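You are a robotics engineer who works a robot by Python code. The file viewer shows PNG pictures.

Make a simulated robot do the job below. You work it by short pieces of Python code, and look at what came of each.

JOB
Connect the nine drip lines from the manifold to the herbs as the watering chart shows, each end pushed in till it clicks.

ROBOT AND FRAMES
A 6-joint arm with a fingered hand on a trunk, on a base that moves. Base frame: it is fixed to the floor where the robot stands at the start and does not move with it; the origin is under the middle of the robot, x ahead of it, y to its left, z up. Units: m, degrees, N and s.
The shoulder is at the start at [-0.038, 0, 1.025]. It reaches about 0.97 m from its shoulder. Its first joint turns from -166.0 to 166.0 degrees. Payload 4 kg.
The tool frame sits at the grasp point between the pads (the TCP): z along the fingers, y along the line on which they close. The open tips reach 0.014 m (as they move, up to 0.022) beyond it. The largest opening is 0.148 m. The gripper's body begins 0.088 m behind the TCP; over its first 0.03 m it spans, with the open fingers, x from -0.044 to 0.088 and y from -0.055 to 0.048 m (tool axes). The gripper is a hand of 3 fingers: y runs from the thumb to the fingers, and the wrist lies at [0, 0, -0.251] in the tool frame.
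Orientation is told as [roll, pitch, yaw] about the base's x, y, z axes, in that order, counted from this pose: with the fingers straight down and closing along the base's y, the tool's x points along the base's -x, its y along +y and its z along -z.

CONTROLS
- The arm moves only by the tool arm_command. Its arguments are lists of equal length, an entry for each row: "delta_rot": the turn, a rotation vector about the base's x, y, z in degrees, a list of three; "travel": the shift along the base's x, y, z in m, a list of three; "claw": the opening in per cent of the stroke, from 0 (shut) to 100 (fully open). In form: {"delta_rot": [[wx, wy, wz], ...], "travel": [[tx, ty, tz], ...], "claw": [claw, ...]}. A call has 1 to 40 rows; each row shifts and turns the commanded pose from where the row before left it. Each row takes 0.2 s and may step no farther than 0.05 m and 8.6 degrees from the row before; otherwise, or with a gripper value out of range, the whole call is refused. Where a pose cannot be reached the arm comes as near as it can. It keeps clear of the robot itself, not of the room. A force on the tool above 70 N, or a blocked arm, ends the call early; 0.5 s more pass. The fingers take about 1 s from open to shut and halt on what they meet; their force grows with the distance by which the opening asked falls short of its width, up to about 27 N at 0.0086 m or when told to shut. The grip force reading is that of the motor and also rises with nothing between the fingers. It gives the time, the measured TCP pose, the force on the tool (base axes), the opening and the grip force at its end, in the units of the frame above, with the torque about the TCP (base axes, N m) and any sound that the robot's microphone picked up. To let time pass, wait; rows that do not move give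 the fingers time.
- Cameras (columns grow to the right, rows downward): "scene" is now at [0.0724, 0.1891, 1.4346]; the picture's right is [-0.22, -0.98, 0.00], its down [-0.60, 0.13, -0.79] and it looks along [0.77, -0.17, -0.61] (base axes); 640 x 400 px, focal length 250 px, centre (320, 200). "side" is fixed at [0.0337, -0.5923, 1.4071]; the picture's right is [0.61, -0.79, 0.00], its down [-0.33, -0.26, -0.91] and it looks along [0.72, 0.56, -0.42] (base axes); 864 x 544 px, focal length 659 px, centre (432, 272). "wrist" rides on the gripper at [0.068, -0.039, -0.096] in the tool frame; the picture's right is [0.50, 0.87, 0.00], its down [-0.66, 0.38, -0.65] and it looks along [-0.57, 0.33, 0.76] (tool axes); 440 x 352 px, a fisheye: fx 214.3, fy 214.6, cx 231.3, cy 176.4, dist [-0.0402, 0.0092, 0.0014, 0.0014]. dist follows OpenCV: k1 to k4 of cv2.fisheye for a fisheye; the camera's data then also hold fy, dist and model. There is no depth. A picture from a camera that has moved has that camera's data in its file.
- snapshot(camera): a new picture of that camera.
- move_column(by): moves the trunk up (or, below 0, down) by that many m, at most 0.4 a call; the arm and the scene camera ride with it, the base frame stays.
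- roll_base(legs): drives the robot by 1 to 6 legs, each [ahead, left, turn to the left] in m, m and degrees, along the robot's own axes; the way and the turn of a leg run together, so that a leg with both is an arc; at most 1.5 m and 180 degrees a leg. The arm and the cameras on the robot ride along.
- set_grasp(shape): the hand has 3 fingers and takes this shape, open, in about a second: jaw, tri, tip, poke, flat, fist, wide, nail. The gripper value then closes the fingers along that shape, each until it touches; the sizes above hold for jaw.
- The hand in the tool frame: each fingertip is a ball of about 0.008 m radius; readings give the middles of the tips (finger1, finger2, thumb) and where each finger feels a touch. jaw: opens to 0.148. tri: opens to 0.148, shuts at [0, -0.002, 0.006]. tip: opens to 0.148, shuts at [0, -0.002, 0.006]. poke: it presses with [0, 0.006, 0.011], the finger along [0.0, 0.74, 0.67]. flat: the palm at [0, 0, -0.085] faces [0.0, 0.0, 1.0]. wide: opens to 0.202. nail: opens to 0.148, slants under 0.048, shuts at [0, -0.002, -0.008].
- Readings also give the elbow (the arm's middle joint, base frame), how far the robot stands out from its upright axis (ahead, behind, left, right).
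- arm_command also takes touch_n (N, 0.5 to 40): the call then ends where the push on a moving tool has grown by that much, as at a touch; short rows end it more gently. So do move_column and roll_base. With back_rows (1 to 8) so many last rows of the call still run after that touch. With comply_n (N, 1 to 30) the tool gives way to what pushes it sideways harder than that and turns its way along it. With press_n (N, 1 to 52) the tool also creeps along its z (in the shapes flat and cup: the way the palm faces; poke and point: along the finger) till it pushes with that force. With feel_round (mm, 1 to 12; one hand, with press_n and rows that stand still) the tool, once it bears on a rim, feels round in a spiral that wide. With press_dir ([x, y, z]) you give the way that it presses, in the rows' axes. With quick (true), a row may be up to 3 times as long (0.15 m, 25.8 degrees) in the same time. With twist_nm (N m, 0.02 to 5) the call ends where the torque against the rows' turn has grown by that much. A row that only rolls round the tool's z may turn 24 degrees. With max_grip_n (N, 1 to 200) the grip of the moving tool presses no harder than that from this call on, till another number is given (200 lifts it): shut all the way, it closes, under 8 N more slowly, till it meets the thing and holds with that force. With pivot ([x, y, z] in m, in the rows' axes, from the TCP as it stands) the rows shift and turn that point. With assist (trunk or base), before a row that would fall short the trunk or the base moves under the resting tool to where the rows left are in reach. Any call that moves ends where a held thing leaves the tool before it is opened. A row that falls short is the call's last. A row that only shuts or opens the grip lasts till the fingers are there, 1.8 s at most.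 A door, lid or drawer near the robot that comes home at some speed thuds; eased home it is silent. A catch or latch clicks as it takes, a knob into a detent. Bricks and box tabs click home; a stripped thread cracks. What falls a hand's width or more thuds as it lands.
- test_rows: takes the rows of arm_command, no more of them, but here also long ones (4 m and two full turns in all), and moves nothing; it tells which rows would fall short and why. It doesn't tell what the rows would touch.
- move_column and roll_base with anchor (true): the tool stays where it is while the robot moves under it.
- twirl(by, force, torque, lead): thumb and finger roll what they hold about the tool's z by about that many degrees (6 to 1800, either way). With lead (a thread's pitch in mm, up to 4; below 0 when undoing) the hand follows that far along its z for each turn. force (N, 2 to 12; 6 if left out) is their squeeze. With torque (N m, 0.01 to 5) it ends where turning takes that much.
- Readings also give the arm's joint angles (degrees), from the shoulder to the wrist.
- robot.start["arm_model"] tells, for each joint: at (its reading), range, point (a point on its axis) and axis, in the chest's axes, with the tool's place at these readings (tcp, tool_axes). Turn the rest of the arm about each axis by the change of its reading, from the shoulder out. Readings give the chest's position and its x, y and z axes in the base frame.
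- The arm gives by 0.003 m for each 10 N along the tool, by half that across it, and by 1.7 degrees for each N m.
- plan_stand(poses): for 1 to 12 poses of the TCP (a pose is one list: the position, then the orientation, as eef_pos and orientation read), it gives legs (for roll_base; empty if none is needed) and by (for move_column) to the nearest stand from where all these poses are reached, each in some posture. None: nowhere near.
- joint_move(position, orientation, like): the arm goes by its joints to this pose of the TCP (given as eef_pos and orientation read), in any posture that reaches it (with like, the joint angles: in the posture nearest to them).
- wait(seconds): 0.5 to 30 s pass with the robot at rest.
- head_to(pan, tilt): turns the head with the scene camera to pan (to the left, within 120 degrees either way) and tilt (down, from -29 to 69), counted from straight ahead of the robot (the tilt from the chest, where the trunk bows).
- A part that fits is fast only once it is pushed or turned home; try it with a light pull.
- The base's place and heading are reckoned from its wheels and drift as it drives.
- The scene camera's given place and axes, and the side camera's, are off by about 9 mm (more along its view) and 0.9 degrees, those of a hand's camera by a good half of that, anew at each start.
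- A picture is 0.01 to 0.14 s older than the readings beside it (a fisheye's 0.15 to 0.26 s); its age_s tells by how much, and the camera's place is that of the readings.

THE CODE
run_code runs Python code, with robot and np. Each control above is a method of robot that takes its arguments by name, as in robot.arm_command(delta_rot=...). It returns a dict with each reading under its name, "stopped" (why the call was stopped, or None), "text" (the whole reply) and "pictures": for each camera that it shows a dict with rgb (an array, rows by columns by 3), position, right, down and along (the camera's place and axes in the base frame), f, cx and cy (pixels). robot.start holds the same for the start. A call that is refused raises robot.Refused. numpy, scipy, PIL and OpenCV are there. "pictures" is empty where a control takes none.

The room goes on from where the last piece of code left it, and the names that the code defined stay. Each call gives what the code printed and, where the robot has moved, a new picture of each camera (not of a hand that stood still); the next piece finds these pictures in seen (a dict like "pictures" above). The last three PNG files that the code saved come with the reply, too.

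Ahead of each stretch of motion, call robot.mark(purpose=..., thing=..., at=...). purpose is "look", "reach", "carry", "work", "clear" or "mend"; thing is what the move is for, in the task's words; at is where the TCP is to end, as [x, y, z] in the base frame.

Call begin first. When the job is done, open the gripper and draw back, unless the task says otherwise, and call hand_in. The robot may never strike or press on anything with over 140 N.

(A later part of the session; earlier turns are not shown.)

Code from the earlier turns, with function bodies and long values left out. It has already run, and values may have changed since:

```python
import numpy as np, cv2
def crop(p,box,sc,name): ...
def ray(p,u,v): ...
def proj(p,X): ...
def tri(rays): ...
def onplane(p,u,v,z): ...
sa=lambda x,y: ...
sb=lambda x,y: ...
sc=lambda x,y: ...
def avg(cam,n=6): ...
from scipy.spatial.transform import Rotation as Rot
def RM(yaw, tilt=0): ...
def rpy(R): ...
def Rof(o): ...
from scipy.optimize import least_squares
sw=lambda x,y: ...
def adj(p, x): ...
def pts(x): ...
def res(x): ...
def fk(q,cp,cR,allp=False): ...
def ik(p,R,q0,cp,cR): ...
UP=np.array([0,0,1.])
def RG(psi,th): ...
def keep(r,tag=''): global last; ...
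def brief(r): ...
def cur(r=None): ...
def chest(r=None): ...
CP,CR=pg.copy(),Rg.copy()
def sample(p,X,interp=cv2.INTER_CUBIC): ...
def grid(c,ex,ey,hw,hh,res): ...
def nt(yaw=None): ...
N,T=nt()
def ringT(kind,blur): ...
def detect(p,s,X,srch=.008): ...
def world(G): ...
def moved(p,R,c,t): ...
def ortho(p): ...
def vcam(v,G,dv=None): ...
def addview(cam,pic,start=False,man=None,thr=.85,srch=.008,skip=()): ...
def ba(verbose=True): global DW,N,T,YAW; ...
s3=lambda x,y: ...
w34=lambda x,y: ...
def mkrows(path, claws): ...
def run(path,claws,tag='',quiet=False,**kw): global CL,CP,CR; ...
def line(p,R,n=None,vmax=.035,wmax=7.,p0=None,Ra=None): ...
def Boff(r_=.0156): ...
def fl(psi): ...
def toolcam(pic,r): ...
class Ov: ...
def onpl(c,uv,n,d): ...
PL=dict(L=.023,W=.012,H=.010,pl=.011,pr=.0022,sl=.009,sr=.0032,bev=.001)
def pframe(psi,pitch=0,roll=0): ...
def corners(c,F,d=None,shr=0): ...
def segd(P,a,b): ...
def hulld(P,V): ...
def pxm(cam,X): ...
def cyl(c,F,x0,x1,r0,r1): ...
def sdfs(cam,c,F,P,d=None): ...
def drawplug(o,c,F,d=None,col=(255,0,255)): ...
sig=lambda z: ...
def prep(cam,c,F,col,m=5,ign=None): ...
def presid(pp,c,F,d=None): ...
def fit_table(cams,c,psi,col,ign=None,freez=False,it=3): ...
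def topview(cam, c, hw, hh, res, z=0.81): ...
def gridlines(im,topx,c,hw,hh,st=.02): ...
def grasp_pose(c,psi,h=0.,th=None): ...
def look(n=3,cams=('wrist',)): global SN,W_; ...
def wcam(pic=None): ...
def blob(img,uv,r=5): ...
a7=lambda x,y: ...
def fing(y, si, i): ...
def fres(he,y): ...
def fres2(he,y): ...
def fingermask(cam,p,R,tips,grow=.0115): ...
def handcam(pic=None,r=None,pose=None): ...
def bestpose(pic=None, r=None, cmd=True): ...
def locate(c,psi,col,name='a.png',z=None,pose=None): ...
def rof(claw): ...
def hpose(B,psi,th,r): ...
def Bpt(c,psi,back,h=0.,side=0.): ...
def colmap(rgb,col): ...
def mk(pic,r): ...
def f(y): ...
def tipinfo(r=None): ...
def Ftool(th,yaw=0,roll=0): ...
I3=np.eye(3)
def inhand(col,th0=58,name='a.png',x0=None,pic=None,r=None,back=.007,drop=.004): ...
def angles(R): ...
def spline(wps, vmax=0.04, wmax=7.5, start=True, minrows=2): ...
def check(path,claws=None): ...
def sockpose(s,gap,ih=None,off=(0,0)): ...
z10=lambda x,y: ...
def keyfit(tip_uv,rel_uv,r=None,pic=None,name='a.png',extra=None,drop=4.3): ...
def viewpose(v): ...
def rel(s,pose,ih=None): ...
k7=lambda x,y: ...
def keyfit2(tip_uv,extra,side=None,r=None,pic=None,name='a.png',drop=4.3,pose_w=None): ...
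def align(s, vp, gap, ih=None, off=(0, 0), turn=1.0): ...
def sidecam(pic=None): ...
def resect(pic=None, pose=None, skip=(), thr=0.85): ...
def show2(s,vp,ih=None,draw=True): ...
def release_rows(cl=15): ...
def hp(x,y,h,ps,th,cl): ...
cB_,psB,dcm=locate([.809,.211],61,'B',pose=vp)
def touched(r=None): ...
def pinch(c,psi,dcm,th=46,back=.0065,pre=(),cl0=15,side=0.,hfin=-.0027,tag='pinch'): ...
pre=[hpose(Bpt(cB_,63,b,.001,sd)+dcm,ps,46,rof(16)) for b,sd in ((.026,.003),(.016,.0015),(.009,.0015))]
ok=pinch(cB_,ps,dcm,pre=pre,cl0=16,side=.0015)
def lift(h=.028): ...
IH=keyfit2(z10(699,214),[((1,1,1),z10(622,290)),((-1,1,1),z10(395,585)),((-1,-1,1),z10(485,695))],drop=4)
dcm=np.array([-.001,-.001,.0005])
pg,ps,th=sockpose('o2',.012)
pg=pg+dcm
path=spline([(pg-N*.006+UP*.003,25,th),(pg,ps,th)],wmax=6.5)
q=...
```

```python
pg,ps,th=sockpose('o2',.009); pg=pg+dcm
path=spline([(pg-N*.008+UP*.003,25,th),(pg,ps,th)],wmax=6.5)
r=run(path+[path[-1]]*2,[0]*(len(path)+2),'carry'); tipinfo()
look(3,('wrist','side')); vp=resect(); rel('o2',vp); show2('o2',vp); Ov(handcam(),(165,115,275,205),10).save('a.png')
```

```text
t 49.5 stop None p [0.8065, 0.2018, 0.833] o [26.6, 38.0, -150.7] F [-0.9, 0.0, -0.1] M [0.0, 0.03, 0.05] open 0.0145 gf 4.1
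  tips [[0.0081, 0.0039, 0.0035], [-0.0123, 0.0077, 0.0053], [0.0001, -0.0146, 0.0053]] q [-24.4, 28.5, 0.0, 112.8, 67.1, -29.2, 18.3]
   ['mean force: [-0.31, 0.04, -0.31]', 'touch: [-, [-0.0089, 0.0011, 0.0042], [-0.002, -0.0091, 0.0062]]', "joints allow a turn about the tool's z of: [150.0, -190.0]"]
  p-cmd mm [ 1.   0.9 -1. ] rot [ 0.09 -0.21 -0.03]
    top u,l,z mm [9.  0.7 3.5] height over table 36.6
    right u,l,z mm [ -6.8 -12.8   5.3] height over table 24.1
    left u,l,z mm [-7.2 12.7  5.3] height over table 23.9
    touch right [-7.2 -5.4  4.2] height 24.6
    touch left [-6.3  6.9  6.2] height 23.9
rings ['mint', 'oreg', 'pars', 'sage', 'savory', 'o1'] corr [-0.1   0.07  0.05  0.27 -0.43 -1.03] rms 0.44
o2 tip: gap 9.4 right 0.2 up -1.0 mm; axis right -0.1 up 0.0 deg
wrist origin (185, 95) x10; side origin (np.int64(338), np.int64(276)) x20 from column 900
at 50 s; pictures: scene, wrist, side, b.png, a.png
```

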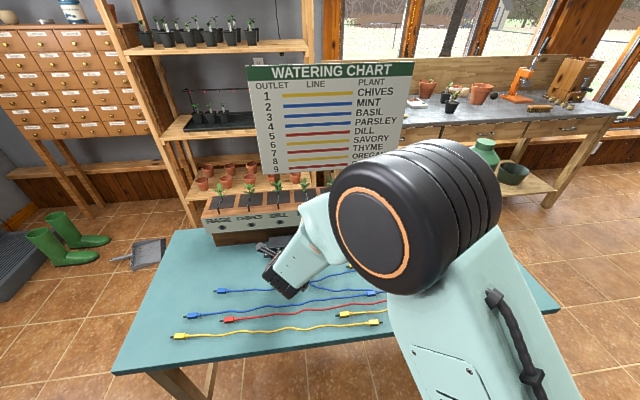

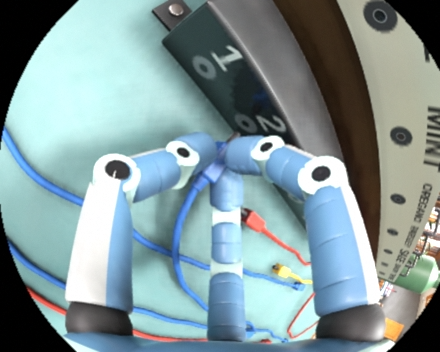

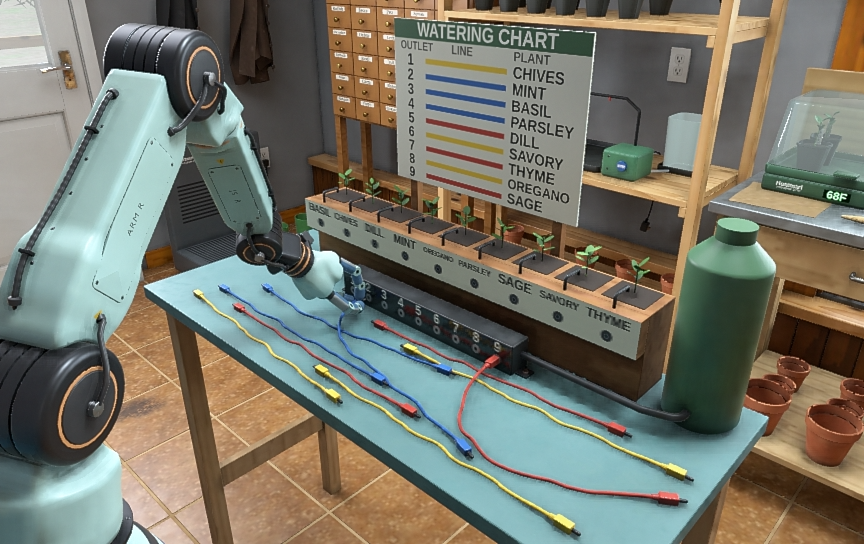

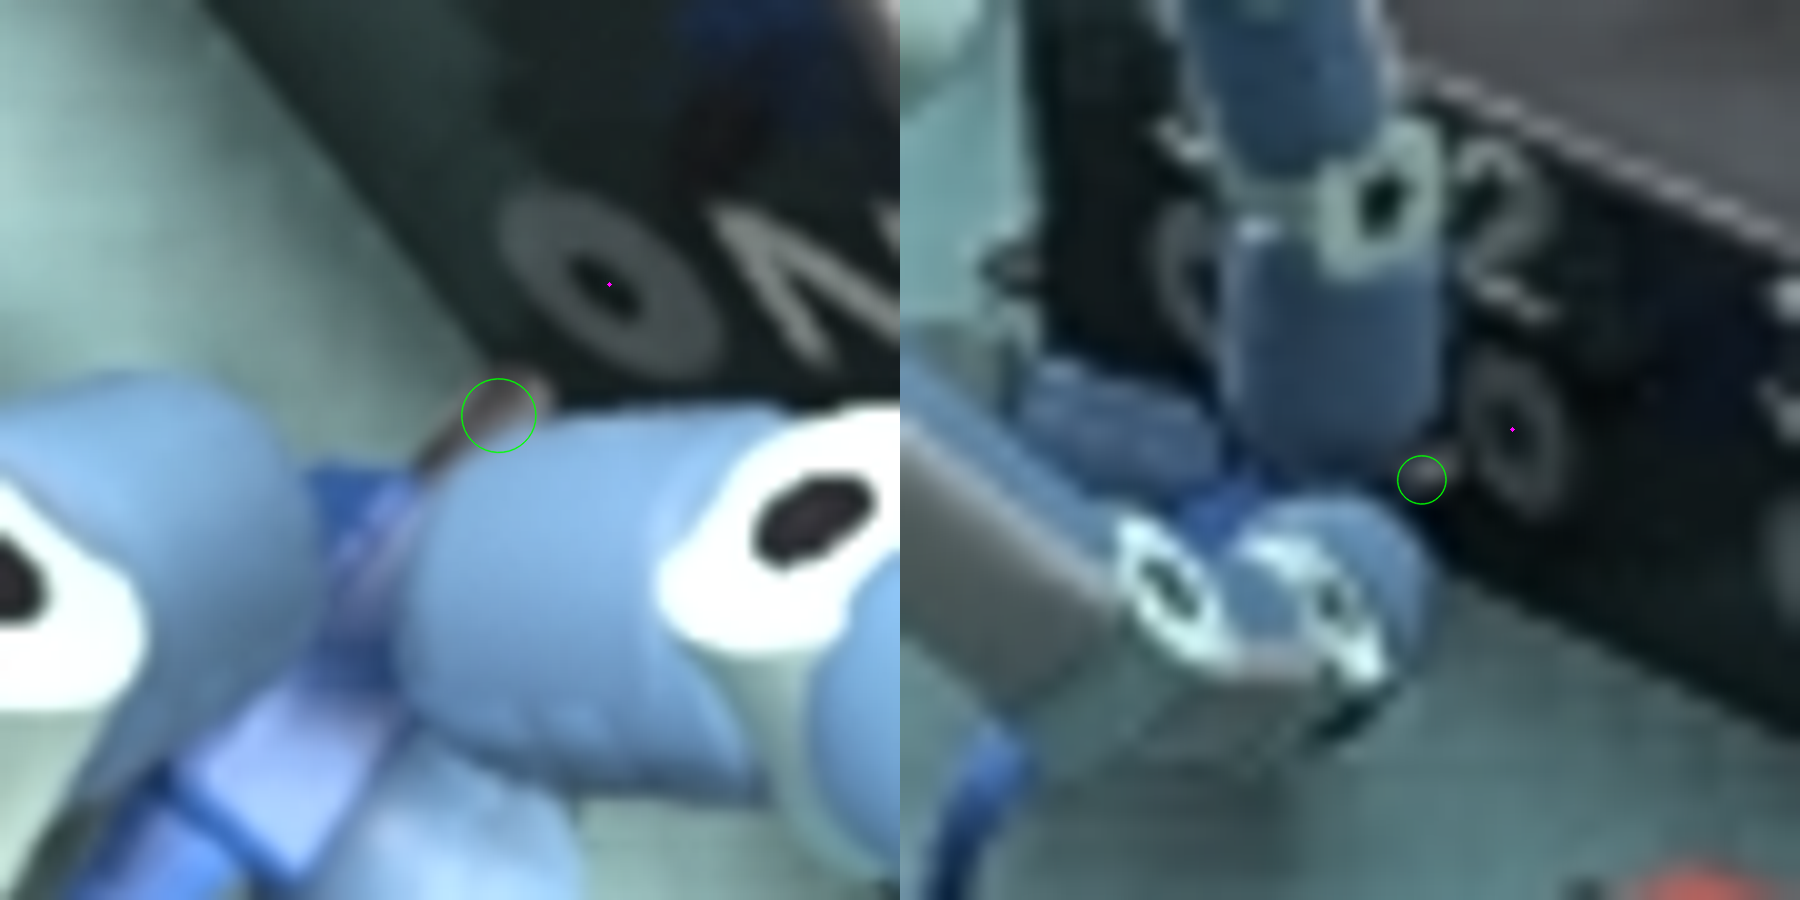

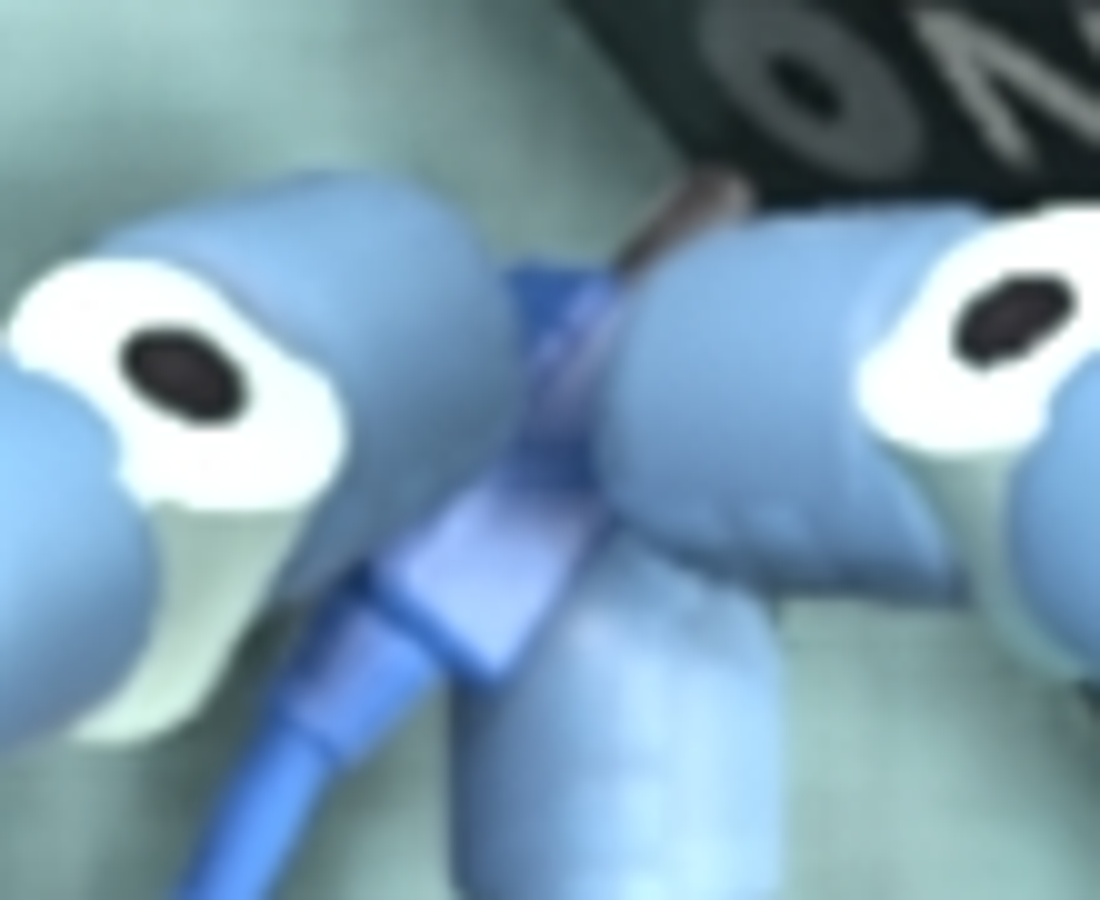

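```python
def suv(s,x,y):
    u=proj(sidecam(),DW[s]).astype(int); return (sidecam(),np.array([u[0]-30+(x-900)/20-.5,u[1]-20+y/20-.5]))
IH=keyfit2(z10(715,207),[((1,1,1),z10(618,283)),((-1,1,1),z10(380,575)),((-1,-1,1),z10(492,680))],side=suv('o2',1440,468),pose_w=vp,drop=4); rel('o2',vp)
def heard(r): return 'heard' in r['text'] and r['text'].split('heard:')[1].split('\n')[0].strip()
def enter(s,vp,off=(0,0),depth=.0075):
    global DEPTH
    pg,Rg=align(s,vp,.002,off=off); path=line(pg,Rg,n=2); pe=pg+N*(.002+depth); path+=[(pg+(pe-pg)*k,Rg) for k in (.33,.67,1.)]
    r=run(path,[0]*5,'enter',touch_n=5); tipinfo(); look(2,('wrist','side')); v2=resect(); t=rel(s,v2); DEPTH=float(t@N); return v2
def home(s,lean=0.,extra=.011,grip=20):
    p0,R_=CP.copy(),CR.copy(); tips=np.array(last['fingertips']); Bt=(tips[1]+tips[2])/2; B=p0+R_@Bt; path=[]
    d=.0112+.0085-min(DEPTH,.008)
    for k in (.2,.45,.7,.9,1.):
        Rn=Rot.from_rotvec(T*np.radians(lean*min(1,k/.7))).as_matrix()@R_; path.append((B+N*d*k-UP*.0005*k-Rn@Bt,Rn))
    r=run(path,[0]*5,'home',max_grip_n=grip); tipinfo(); print('HEARD',heard(r)); return heard(r)
print(angles(Rot.from_rotvec(T*np.radians(8)).as_matrix()@CR))
robot.mark(purpose="work",thing="blue drip line into outlet 2",at=[float(v) for v in cur()[0]+N*.021])
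v2=enter('o2',vp); show2('o2',v2,draw=False)
```

```text
in hand: th,yaw,roll,fwd,left,up [41.8  5.1  0.2  4.2 -0.1 -4.7] sd [1.6 1.2 4.1 0.3 0.4 0.8] res [ 0.1  0.4 -1.2  0.4  0.5 -0.9  0.2 -0.2 -0.1 -0.2 -0.9  1.3  0.  -0.5 -0.2 -0.5] tip u,l,z [10.   2.2 26.8]
o2 tip: gap 8.6 right 0.4 up -0.2 mm; axis right -0.6 up 3.2 deg
(np.float64(-9.40140332690154), np.float64(52.98633936965679))
t 51.5 stop stopped in row 5: the force on the tool changed by as much as was asked; the commanded pose now lies on the row's line, as far along as the tool got p [0.8212, 0.202, 0.8358] o [24.2, 35.3, -152.9] F [-2.4, -0.1, 1.0] M [-0.02, 0.01, 0.02] open 0.012 gf 6.9
  tips [[0.0052, 0.0033, 0.0018], [-0.0093, 0.0053, 0.0045], [0.0, -0.0106, 0.004]] q [-23.3, 29.1, 0.0, 107.8, 80.7, -25.7, 4.2]
   ['touch: [[-0.0005, 0.0017, 0.0061], [-0.0074, 0.0026, 0.0045], [-0.0009, -0.0083, 0.0048]]', "joints allow a turn about the tool's z of: [170.0, -170.0]", "stopped in row 5: the force on the tool changed by as much as was asked; the commanded pose now lies on the row's line, as far along as the tool got"]
  p-cmd mm [-1.1  2.1  0.2] rot [ 0.21 -0.1  -0.21]
    top u,l,z mm [ 6.2 -0.3  1.8] height over table 38.3
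    right u,l,z mm [-5.4 -9.2  4.5] height over table 28.5
    left u,l,z mm [-5.3  9.2  4. ] height over table 29.0
    touch top [ 0.4 -1.7  6.1] height 31.2
    touch right [-5.1 -6.   4.5] height 28.7
    touch left [-4.9  6.7  4.8] height 28.6
rings ['mint', 'oreg', 'pars', 'sage', 'o1'] corr [-0.15  0.02  0.01  0.07 -0.29 -0.34] rms 0.36
o2 tip: gap -6.0 right 0.1 up 1.6 mm; axis right 0.3 up -0.0 deg
wrist origin (185, 95) x10; side origin (np.int64(338), np.int64(276)) x20 from column 900
at 51 s; pictures: scene, wrist, side, a.png, b.png
```

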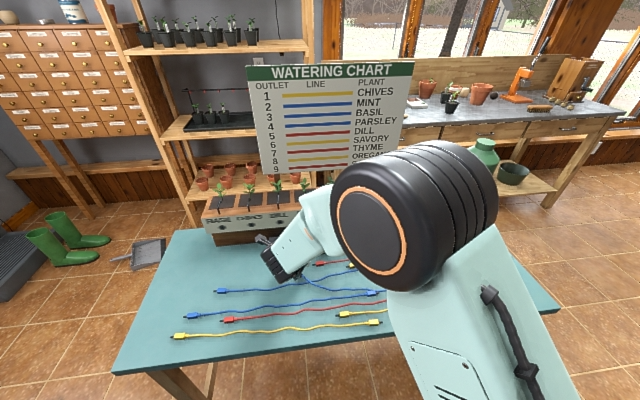

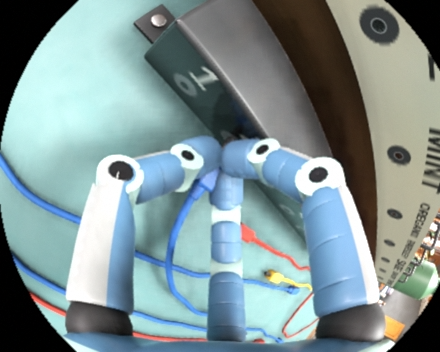

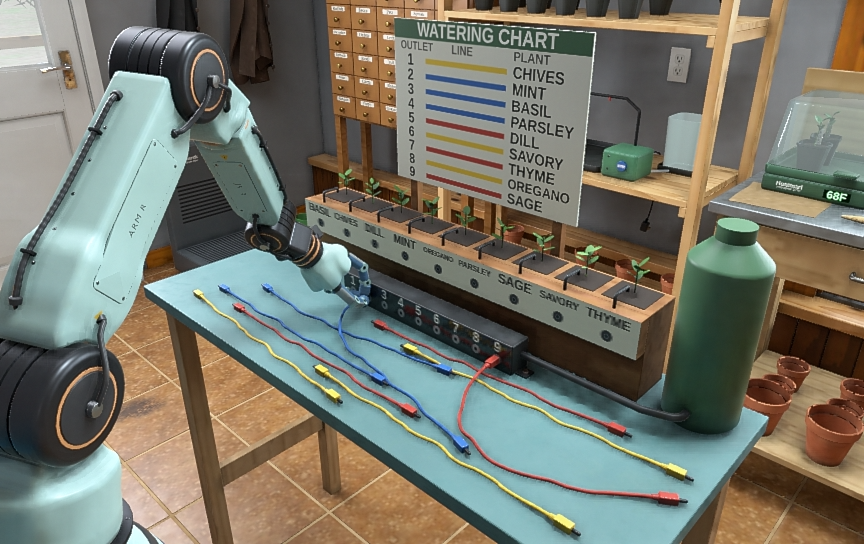

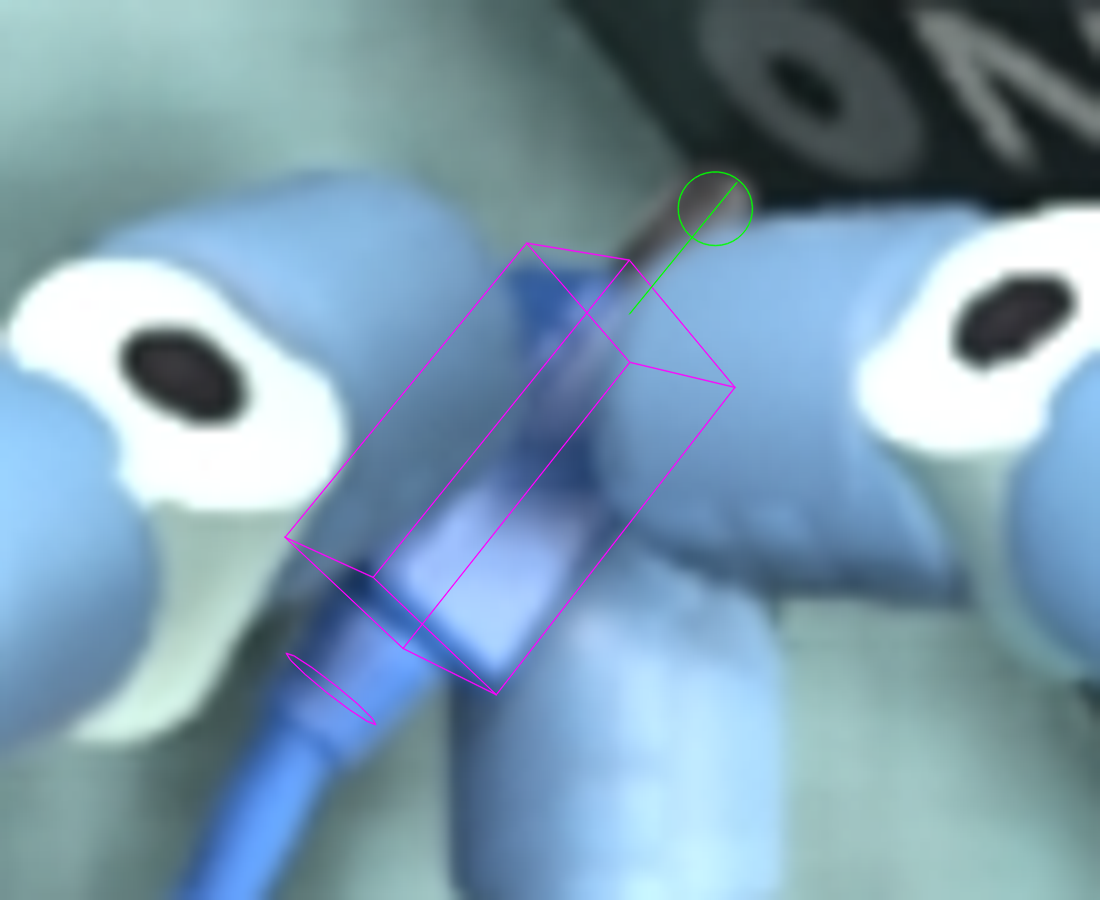

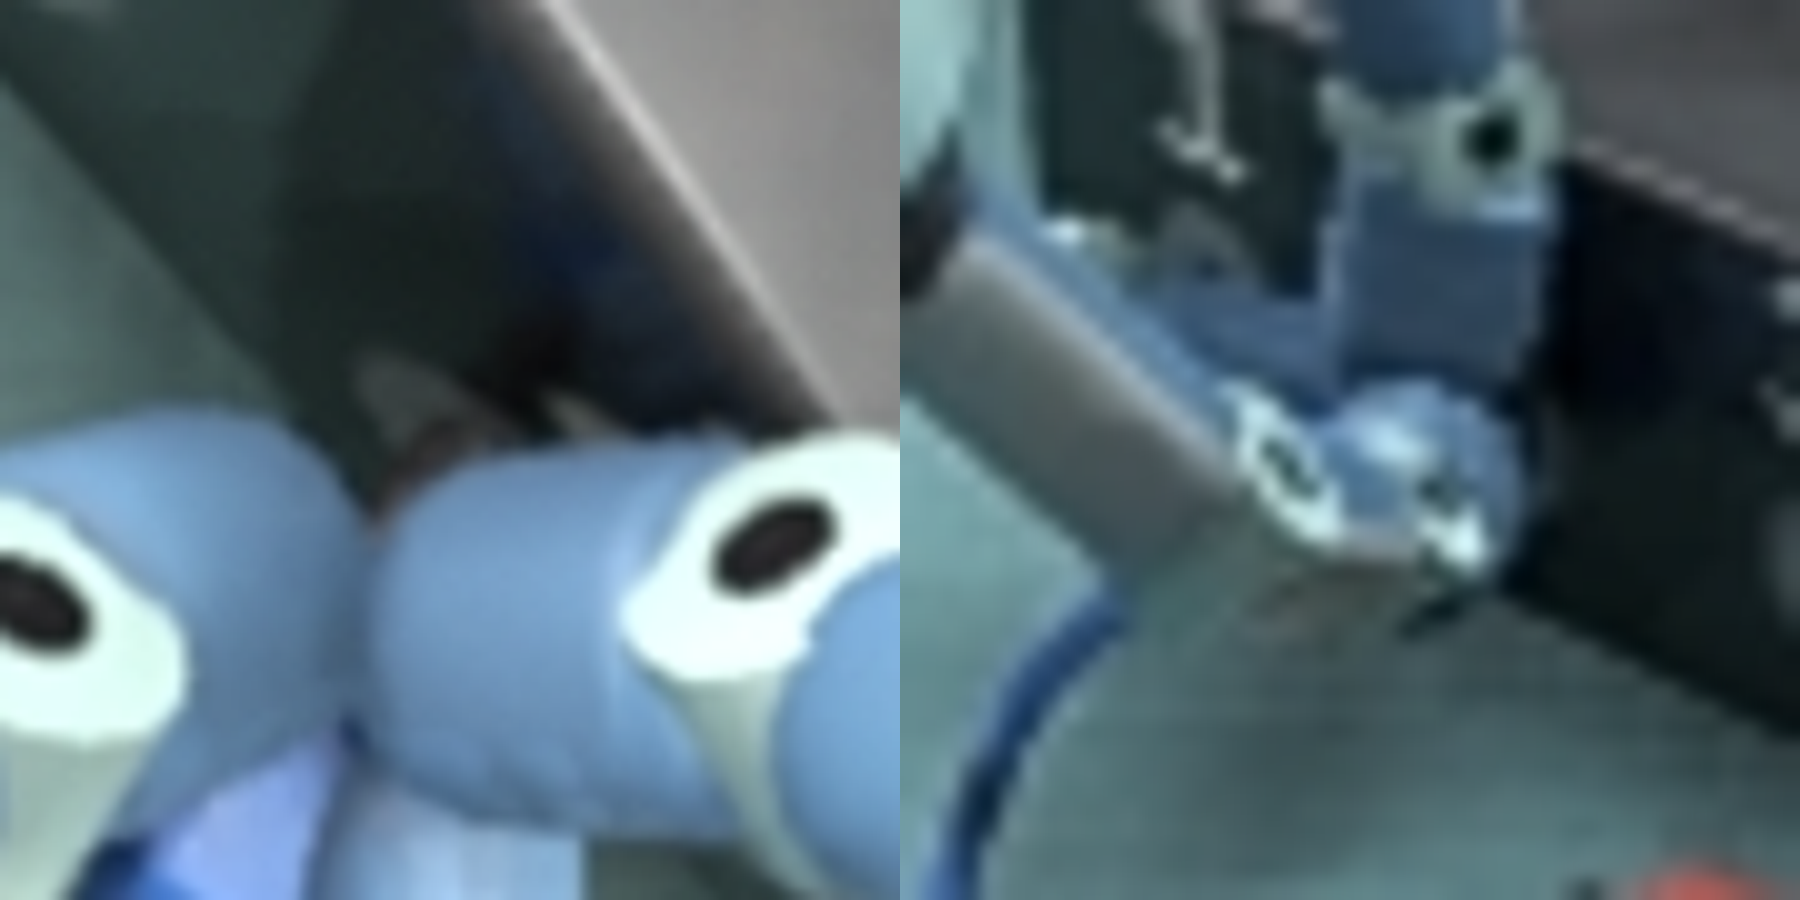

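```python
look(4,('wrist','side')); o=Ov(handcam(pose=v2),(165,115,275,215),10); o.dot(DW['o2']); o.save('a.png')
cs=sidecam(); u=proj(cs,DW['o2']).astype(int); o2=Ov(cs,(u[0]-40,u[1]-25,u[0]+20,u[1]+30),18); o2.dot(DW['o2']); o2.save('b.png')
```

```text
at 51 s; pictures: a.png, b.png
```

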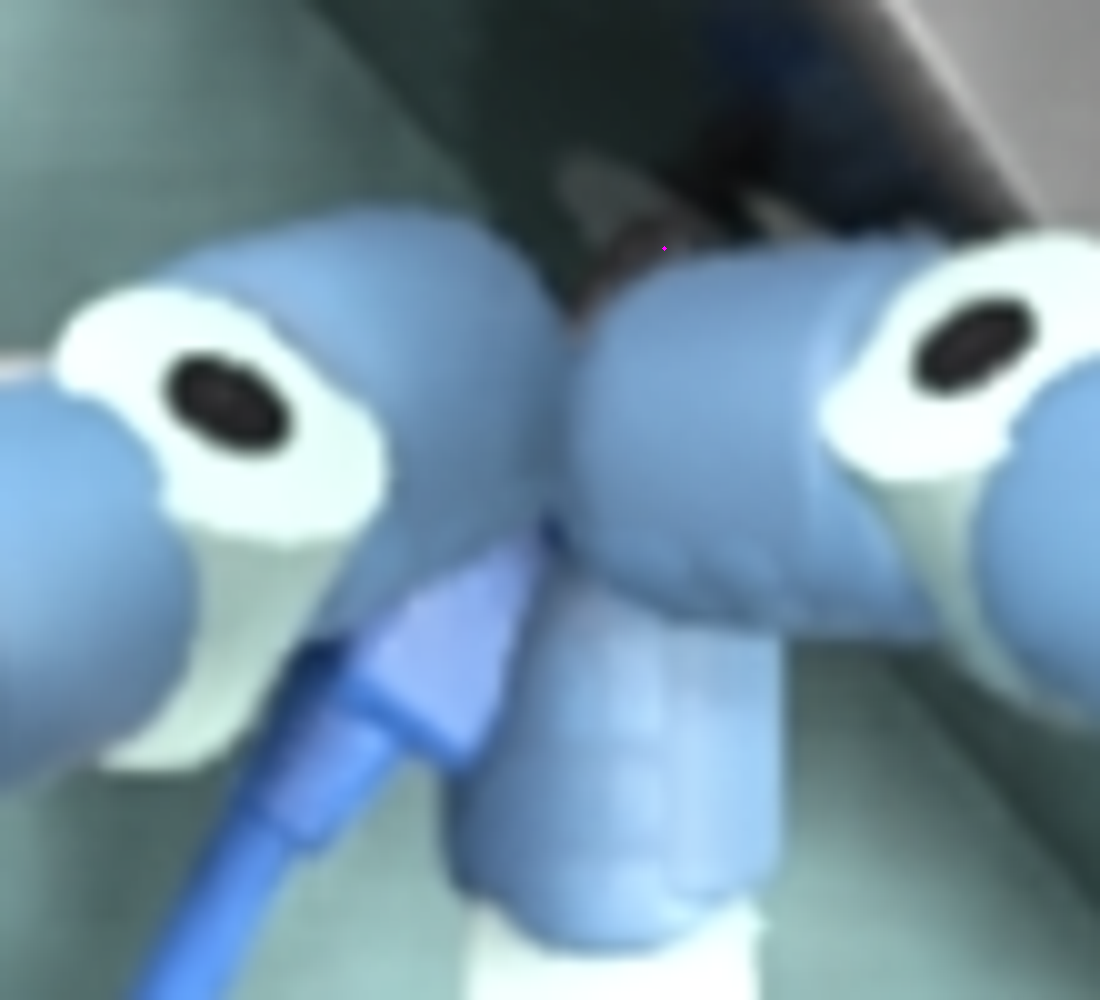

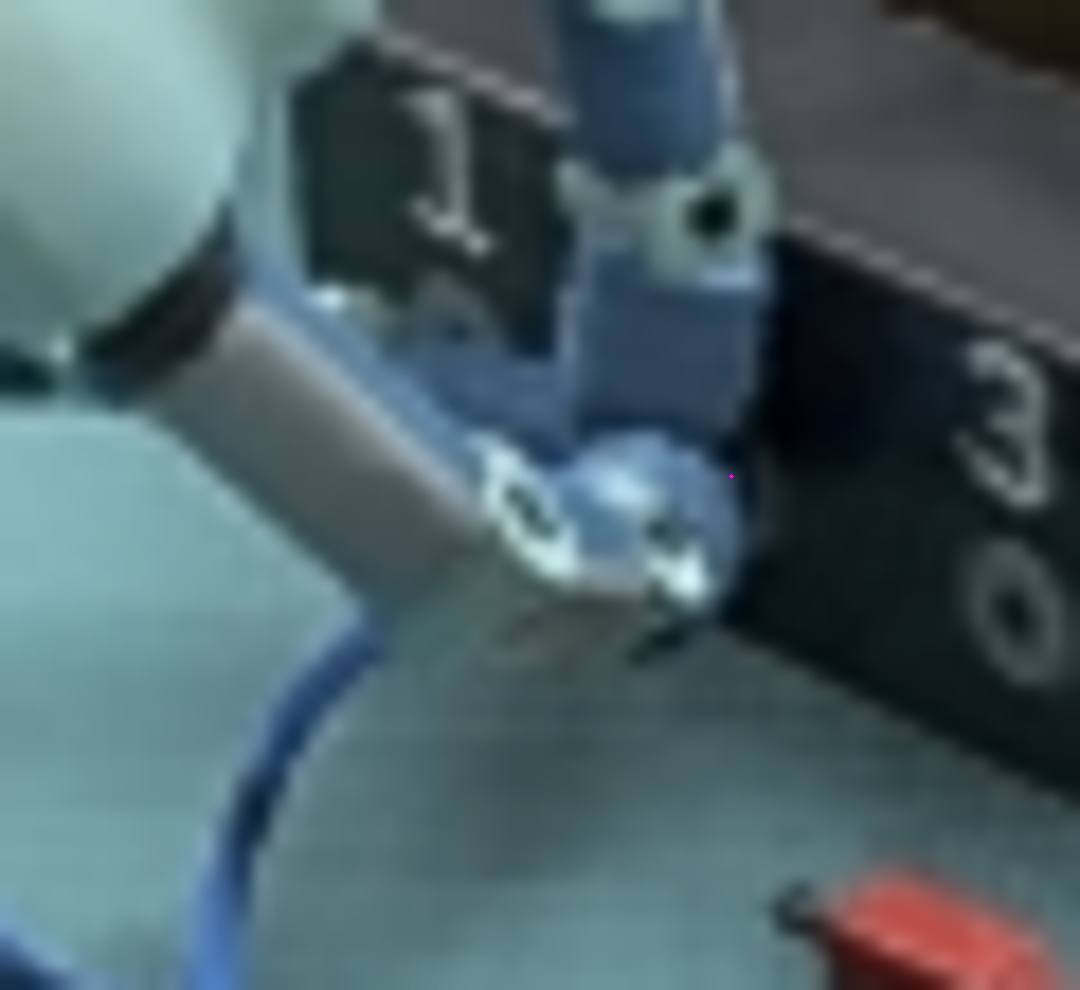

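```python
dcm=CP-v2[0]; print(dcm)
robot.mark(purpose="mend",thing="blue drip line, manifold end",at=[.78,.203,.82])
p0=CP.copy(); ps,th=angles(CR)
path=[(p0-N*b-UP*d,CR) for b,d in ((.004,0),(.012,.001),(.023,.004),(.031,.009),(.035,.0125),(.036,.0145))]
r=run(path,[0]*6,'setdown'); tipinfo()
p0=CP.copy()
path=[(p0+UP*.0005,CR),(p0+UP*.002,CR),(p0+UP*.003-N*.004,CR),(p0+UP*.004-N*.008,CR),(p0+UP*.004-N*.008,CR),(p0+UP*.004-N*.008,CR)]
r=run(path,[10,15,16,16,16,16],'letgo'); tipinfo()
look(3); vp=resect(); cB_,psB,dcm=locate(vp[0]+N*.012,-8,'B',pose=vp)
```

```text
[-0.0002  0.0011  0.0001]
t 53.0 stop None p [0.7866, 0.2049, 0.8202] o [24.1, 35.2, -152.9] F [0.4, 0.3, 0.4] M [0.02, 0.0, -0.01] open 0.0101 gf 7.6
  tips [[0.0027, 0.0019, 0.0013], [-0.0089, 0.0064, 0.0052], [0.0002, -0.0103, 0.004]] q [-25.3, 28.3, 0.0, 114.2, 72.1, -28.2, 15.4]
   ['touch: [[0.0018, -0.001, 0.01], [-0.0064, 0.0017, 0.0051], [-0.0012, -0.0082, 0.0053]]', "joints allow a turn about the tool's z of: [150.0, -190.0]"]
  p-cmd mm [ 1.2 -0.5 -1.1] rot [0.03 0.13 0.06]
    top u,l,z mm [ 3.3 -0.3  1.3] height over table 21.1
    right u,l,z mm [ -4.5 -10.    5.2] height over table 13.0
    left u,l,z mm [-5.  9.  4.] height over table 13.6
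    touch top [ 1.1  1.8 10. ] height 13.1
    touch right [-4.7 -4.7  5.1] height 13.0
    touch left [-5.1  6.5  5.3] height 12.5
t 54.9 stop None p [0.7788, 0.2051, 0.8254] o [24.1, 35.2, -152.9] F [0.4, 0.0, -0.3] M [-0.01, 0.01, 0.03] open 0.0239 gf 0.0
  tips [[0.0169, 0.0101, 0.0067], [-0.017, 0.0094, 0.0063], [0.0002, -0.0197, 0.0058]] q [-25.9, 27.2, 0.0, 115.6, 72.3, -28.7, 15.8]
   ['mean force: [0.2, 0.09, 0.01]', "joints allow a turn about the tool's z of: [150.0, -190.0]"]
  p-cmd mm [ 1.4 -1.   0.1] rot [0.03 0.13 0.06]
    top u,l,z mm [19.7 -0.3  6.7] height over table 33.2
    right u,l,z mm [-10.  -16.6   6.3] height over table 13.7
    left u,l,z mm [-9.7 17.2  5.8] height over table 14.3
rings ['mint', 'oreg', 'pars', 'sage', 'savory', 'thyme', 'o1', 'o2'] corr [-0.18  0.05 -0.03 -0.16 -0.29 -0.69] rms 0.43
plug [0.7913 0.2134 0.8053] 30.4 err 0.129 cmd-pose mm [-0.7  0.8  0.9]
at 55 s; pictures: scene, wrist, side, a.png
```

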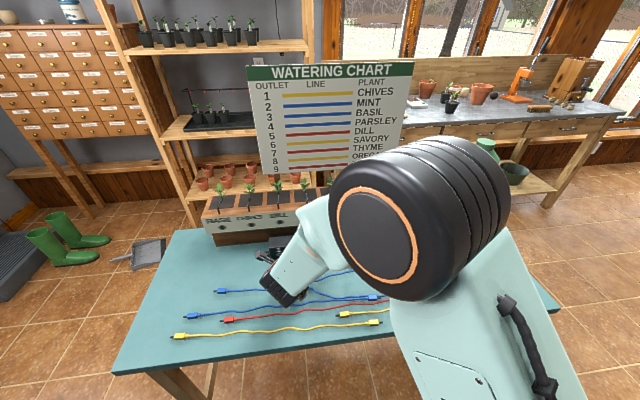

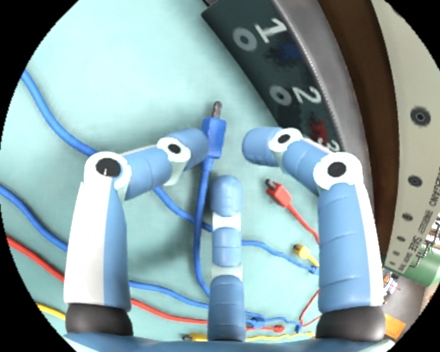

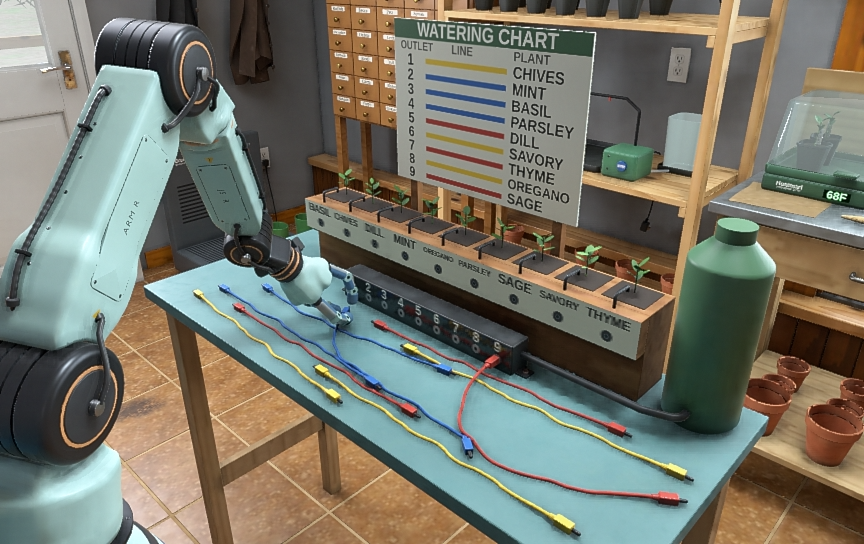

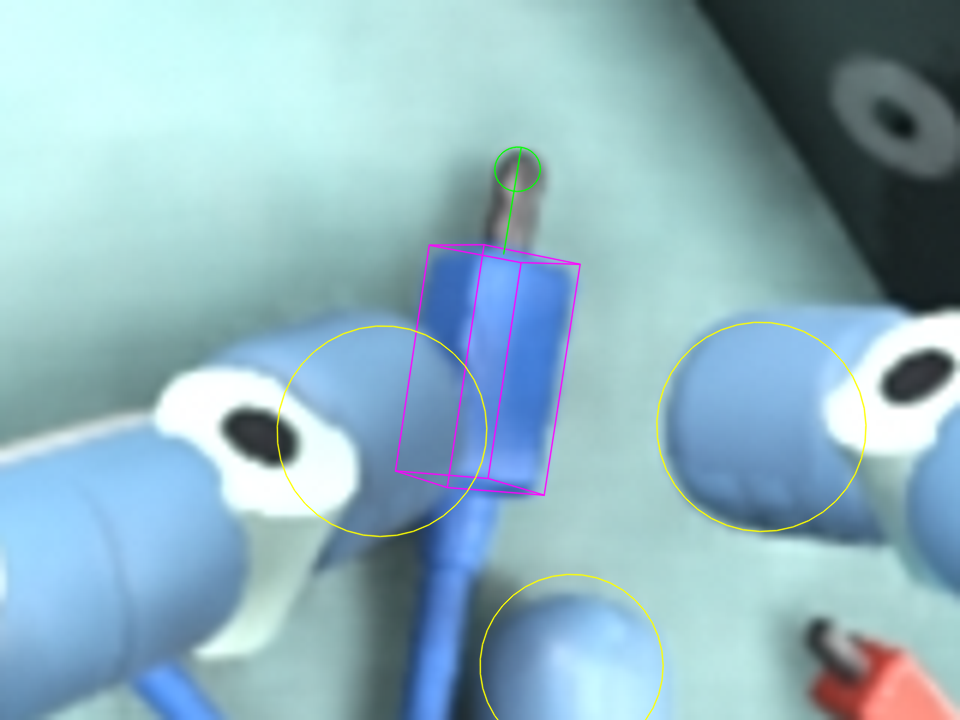

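```python
pre=[hpose(Bpt(cB_,psB,b,h,sd)+dcm,ps_,44,rof(16)) for b,h,sd,ps_ in ((.019,.004,-.001,-5),(.018,.004,0,2),(.017,.0035,0,9),(.015,.003,0,16),(.013,.002,0,23),(.010,.001,0,28),(.0085,.0008,0,psB))]
check(pre)
ok=pinch(cB_,psB,dcm,th=44,back=.0085,pre=pre,cl0=16); print(ok)
if ok:
    robot.mark(purpose="carry",thing="blue drip line, manifold end, to outlet 2",at=[float(v) for v in DW['o2']-N*.02+UP*.012])
    p0=CP.copy()
    r=run([(p0+UP*d-N*b,CR) for d,b in ((.002,0),(.005,0),(.010,.001),(.016,.002),(.020,.003),(.020,.003),(.020,.003))],[0]*7,'lift'); tipinfo()
look(3); Ov(handcam(),(165,115,275,205),10).save('a.png')
```

```text
7 rows: every row is in reach
fingertips at the last pose, as now bent (base frame): [[0.802, 0.22, 0.832], [0.793, 0.195, 0.811], [0.775, 0.224, 0.811]]
  qmin [-24.  25.   0. 119. -35. -28.  26.] qmax [-11.  27.   0. 121.  56. -21.  77.] max step [ 3.  1.  0.  2. 20.  3. 12.]
t 57.9 stop None p [0.7853, 0.2103, 0.8183] o [26.0, 36.8, -110.6] F [0.3, 0.5, 2.9] M [0.03, -0.03, 0.0] open 0.0128 gf 7.1
  tips [[0.0057, 0.0024, 0.0022], [-0.0092, 0.0075, 0.0052], [-0.0004, -0.0134, 0.0056]] q [-10.7, 26.8, 0.0, 118.9, -33.8, -21.6, 75.9]
   ['mean force: [-0.62, 0.67, 1.5]', 'touch: [[0.0017, 0.0061, 0.0108], [-0.0074, 0.0042, 0.0062], [-0.0028, -0.0088, 0.0077]]', "joints allow a turn about the tool's z of: [90.0, -250.0]"]
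  p-cmd mm [ 0.6 -0.4  0.3] rot [-0.24 -0.1   0.07]
gf 7.1 F [0.3, 0.5, 2.9]
    top u,l,z mm [6.1 0.8 2.2] height over table 20.7
    right u,l,z mm [ -4.2 -11.1   5.2] height over table 11.4
    left u,l,z mm [-7.  11.4  5.6] height over table 9.0
    touch top [ 4.5 -4.4 10.8] height 13.4
    touch right [-4.3 -7.3  6.2] height 10.6
    touch left [-6.8  6.2  7.7] height 7.7
True
t 59.8 stop None p [0.7823, 0.2108, 0.8376] o [26.1, 36.7, -110.6] F [1.0, 0.0, 0.4] M [-0.01, 0.0, -0.01] open 0.0101 gf 5.0
  tips [[0.0044, 0.0025, 0.0023], [-0.0092, 0.0063, 0.0048], [-0.0003, -0.012, 0.0052]] q [-10.9, 23.9, 0.0, 119.6, -36.6, -19.7, 79.1]
   ['mean force: [-0.08, -0.2, 0.04]', 'touch: [[-0.0008, -0.0002, 0.0051], [-0.0055, 0.0029, 0.0077], [-0.0016, -0.0066, 0.0074]]', "joints allow a turn about the tool's z of: [90.0, -250.0]"]
  p-cmd mm [ 0.6 -0.2 -0.4] rot [-0.36 -0.14  0.01]
    top u,l,z mm [5.1 0.  2.3] height over table 39.2
    right u,l,z mm [ -4.8 -10.1   4.8] height over table 30.6
    left u,l,z mm [-6.3 10.2  5.2] height over table 29.1
    touch top [-0.8 -0.2  5.1] height 33.1
    touch right [-3.3 -5.3  7.7] height 29.5
    touch left [-4.7  4.9  7.4] height 28.7
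at 60 s; pictures: scene, wrist, side, a.png
```

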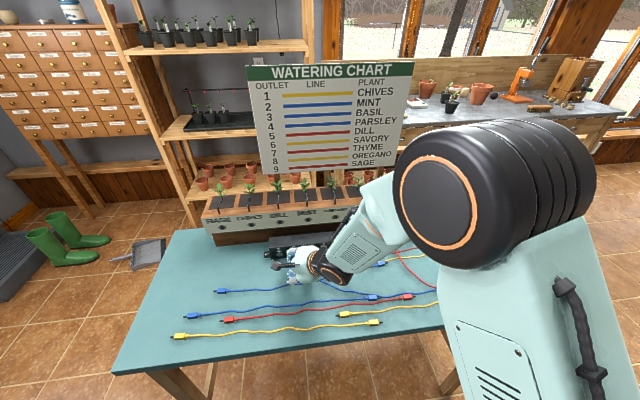

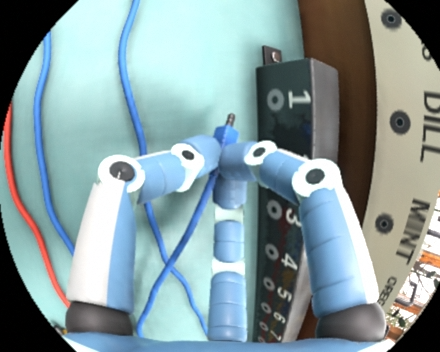

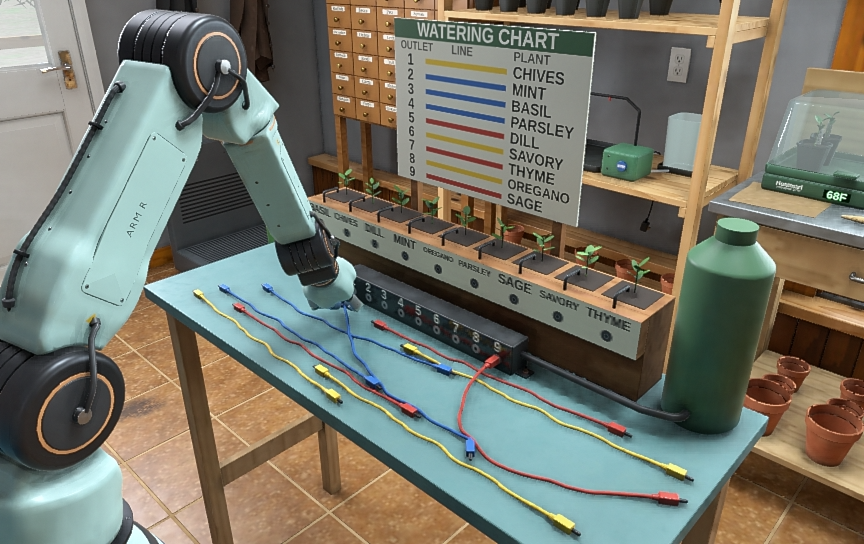

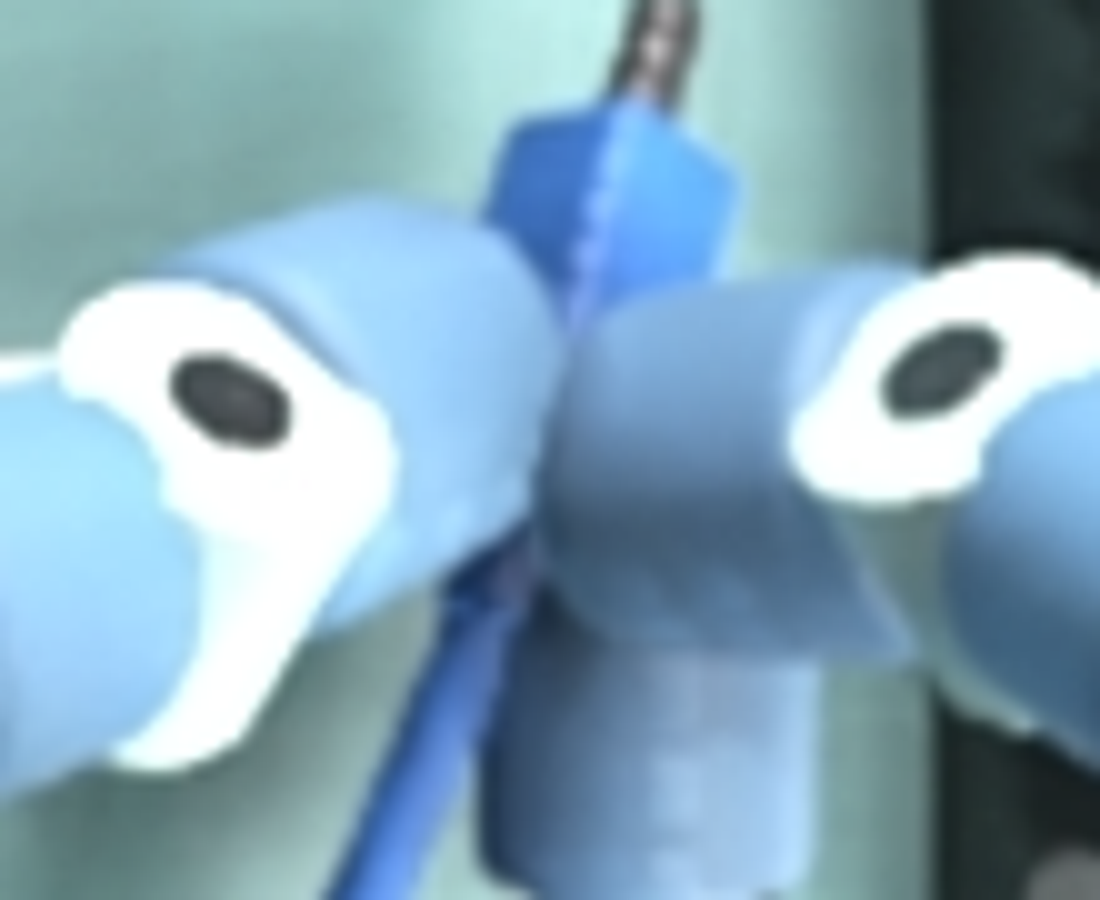

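```python
Ov(handcam(),(165,100,275,200),10).save('b.png')
cm=handcam(pose=(np.zeros(3),I3)); tips=np.array(last['fingertips']); B=(tips[1]+tips[2])/2
obs=[((1,1,1),z10(625,100)),((1,1,-1),z10(515,128)),((1,-1,1),z10(735,183))]
def f(x):
    F=Ftool(x[0],x[1],x[2]); c=B+F@(x[3:6]*.001); e=list((proj(cm,c+F[:,0]*(PL['L']/2+PL['pl']-PL['pr']))-np.array([231,116]))/.6)
    for sg,uv in obs: e+=list(proj(cm,c+F@(np.array(sg)*[PL['L']/2-.0006,PL['W']/2-.0006,PL['H']/2-.0006]))-uv)
    return np.r_[e,(x-[50,10,0,12,0,-4])/[30,30,20,6,1,1.5]]
s=least_squares(f,[50,10,0,12,0,-4.]); print(np.round(s.x,1),np.round(s.fun,1))
```

```text
[53.6 21.8 -1.3 13.2 -0.5 -3. ] [ 0.3  0.4 -0.5  0.2 -0.3 -0.8 -0.1 -0.2  0.1  0.4 -0.1  0.2 -0.5  0.7]
at 60 s; pictures: b.png
```

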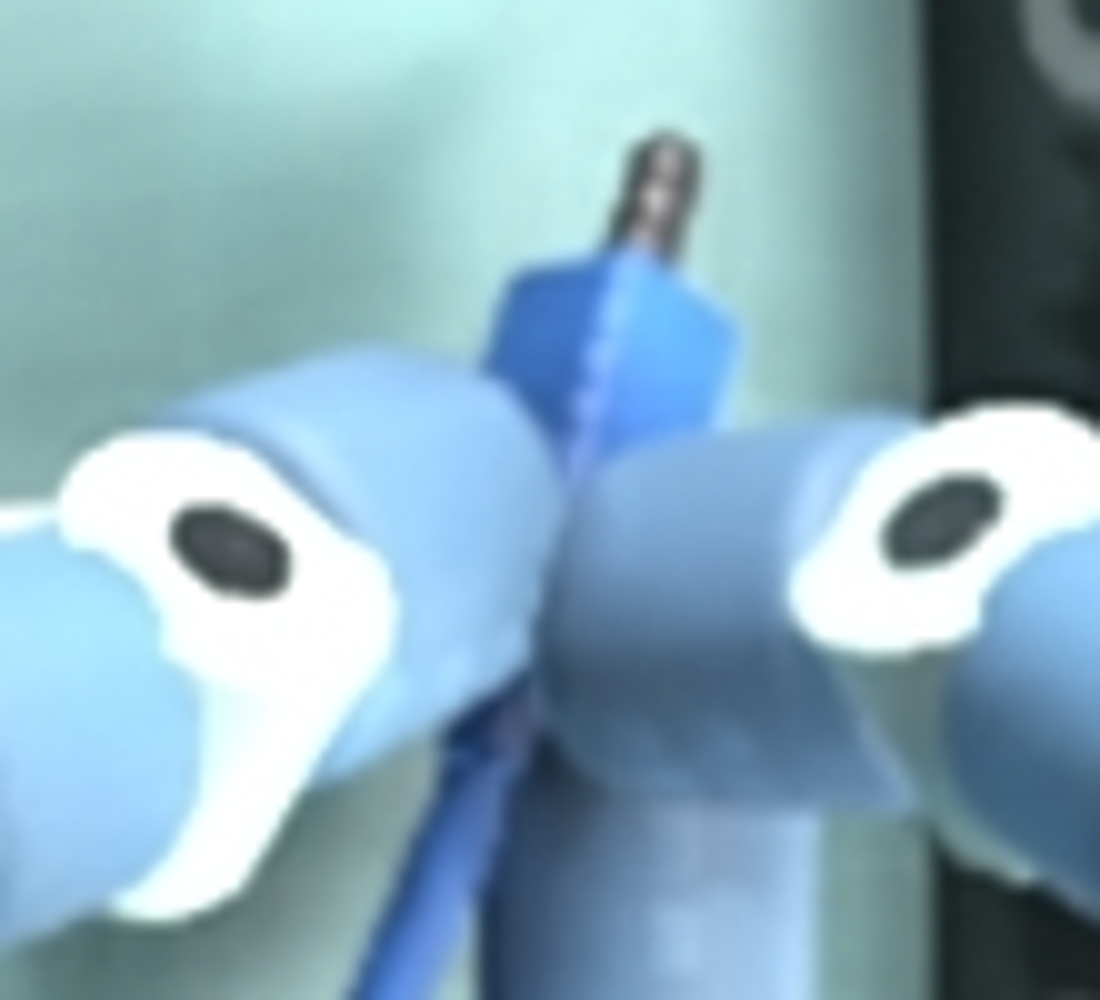

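```python
robot.mark(purpose="mend",thing="blue drip line, manifold end",at=[.78,.21,.82])
p0=CP.copy()
path=[(p0-UP*d,CR) for d in (.004,.011,.016,.018)]; cl=[0]*4
ps0,_=angles(CR)
for k,dps,dz,c_ in ((0,0,.017,10),(1,4,.015,15),(2,9,.013,17),(3,13,.013,17),(4,13,.013,17),(5,13,.013,17)):
    path.append((p0-UP*dz-fl(40)[0]*min(k,3)*.001,RG(ps0+dps,45))); cl.append(c_)
r=run(path,cl,'setdown'); tipinfo()
look(3); vp=resect(); cB_,psB,dcm=locate(vp[0]+fl(50)[0]*.015,50,'B',pose=vp)
```

```text
t 61.9 stop None p [0.7814, 0.2088, 0.8247] o [26.7, 37.6, -97.0] F [0.0, 0.2, 0.9] M [0.02, -0.03, 0.03] open 0.0258 gf 0.1
  tips [[0.0171, 0.0101, 0.0063], [-0.0175, 0.0096, 0.0065], [0.0001, -0.0206, 0.0062]] q [-5.7, 27.1, 0.0, 116.6, -64.9, -27.4, 92.6]
   ['mean force: [0.06, 0.39, 0.08]', "joints allow a turn about the tool's z of: [80.0, -260.0]"]
  p-cmd mm [ 2.  -0.2 -0.3] rot [-0.17 -0.09  0.24]
    top u,l,z mm [19.9 -0.2  6.3] height over table 34.0
    right u,l,z mm [-10.4 -17.1   6.5] height over table 12.5
    left u,l,z mm [-10.2  17.9   6.2] height over table 12.7
rings ['chives', 'dill', 'o3', 'o4', 'o5'] corr [-0.12  0.05 -0.01 -0.4  -0.86 -0.57] rms 0.44
plug [0.793  0.221  0.8053] 54.8 err 0.109 cmd-pose mm [-0.5  0.8  1. ]
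at 62 s; pictures: scene, wrist, side, a.png
```

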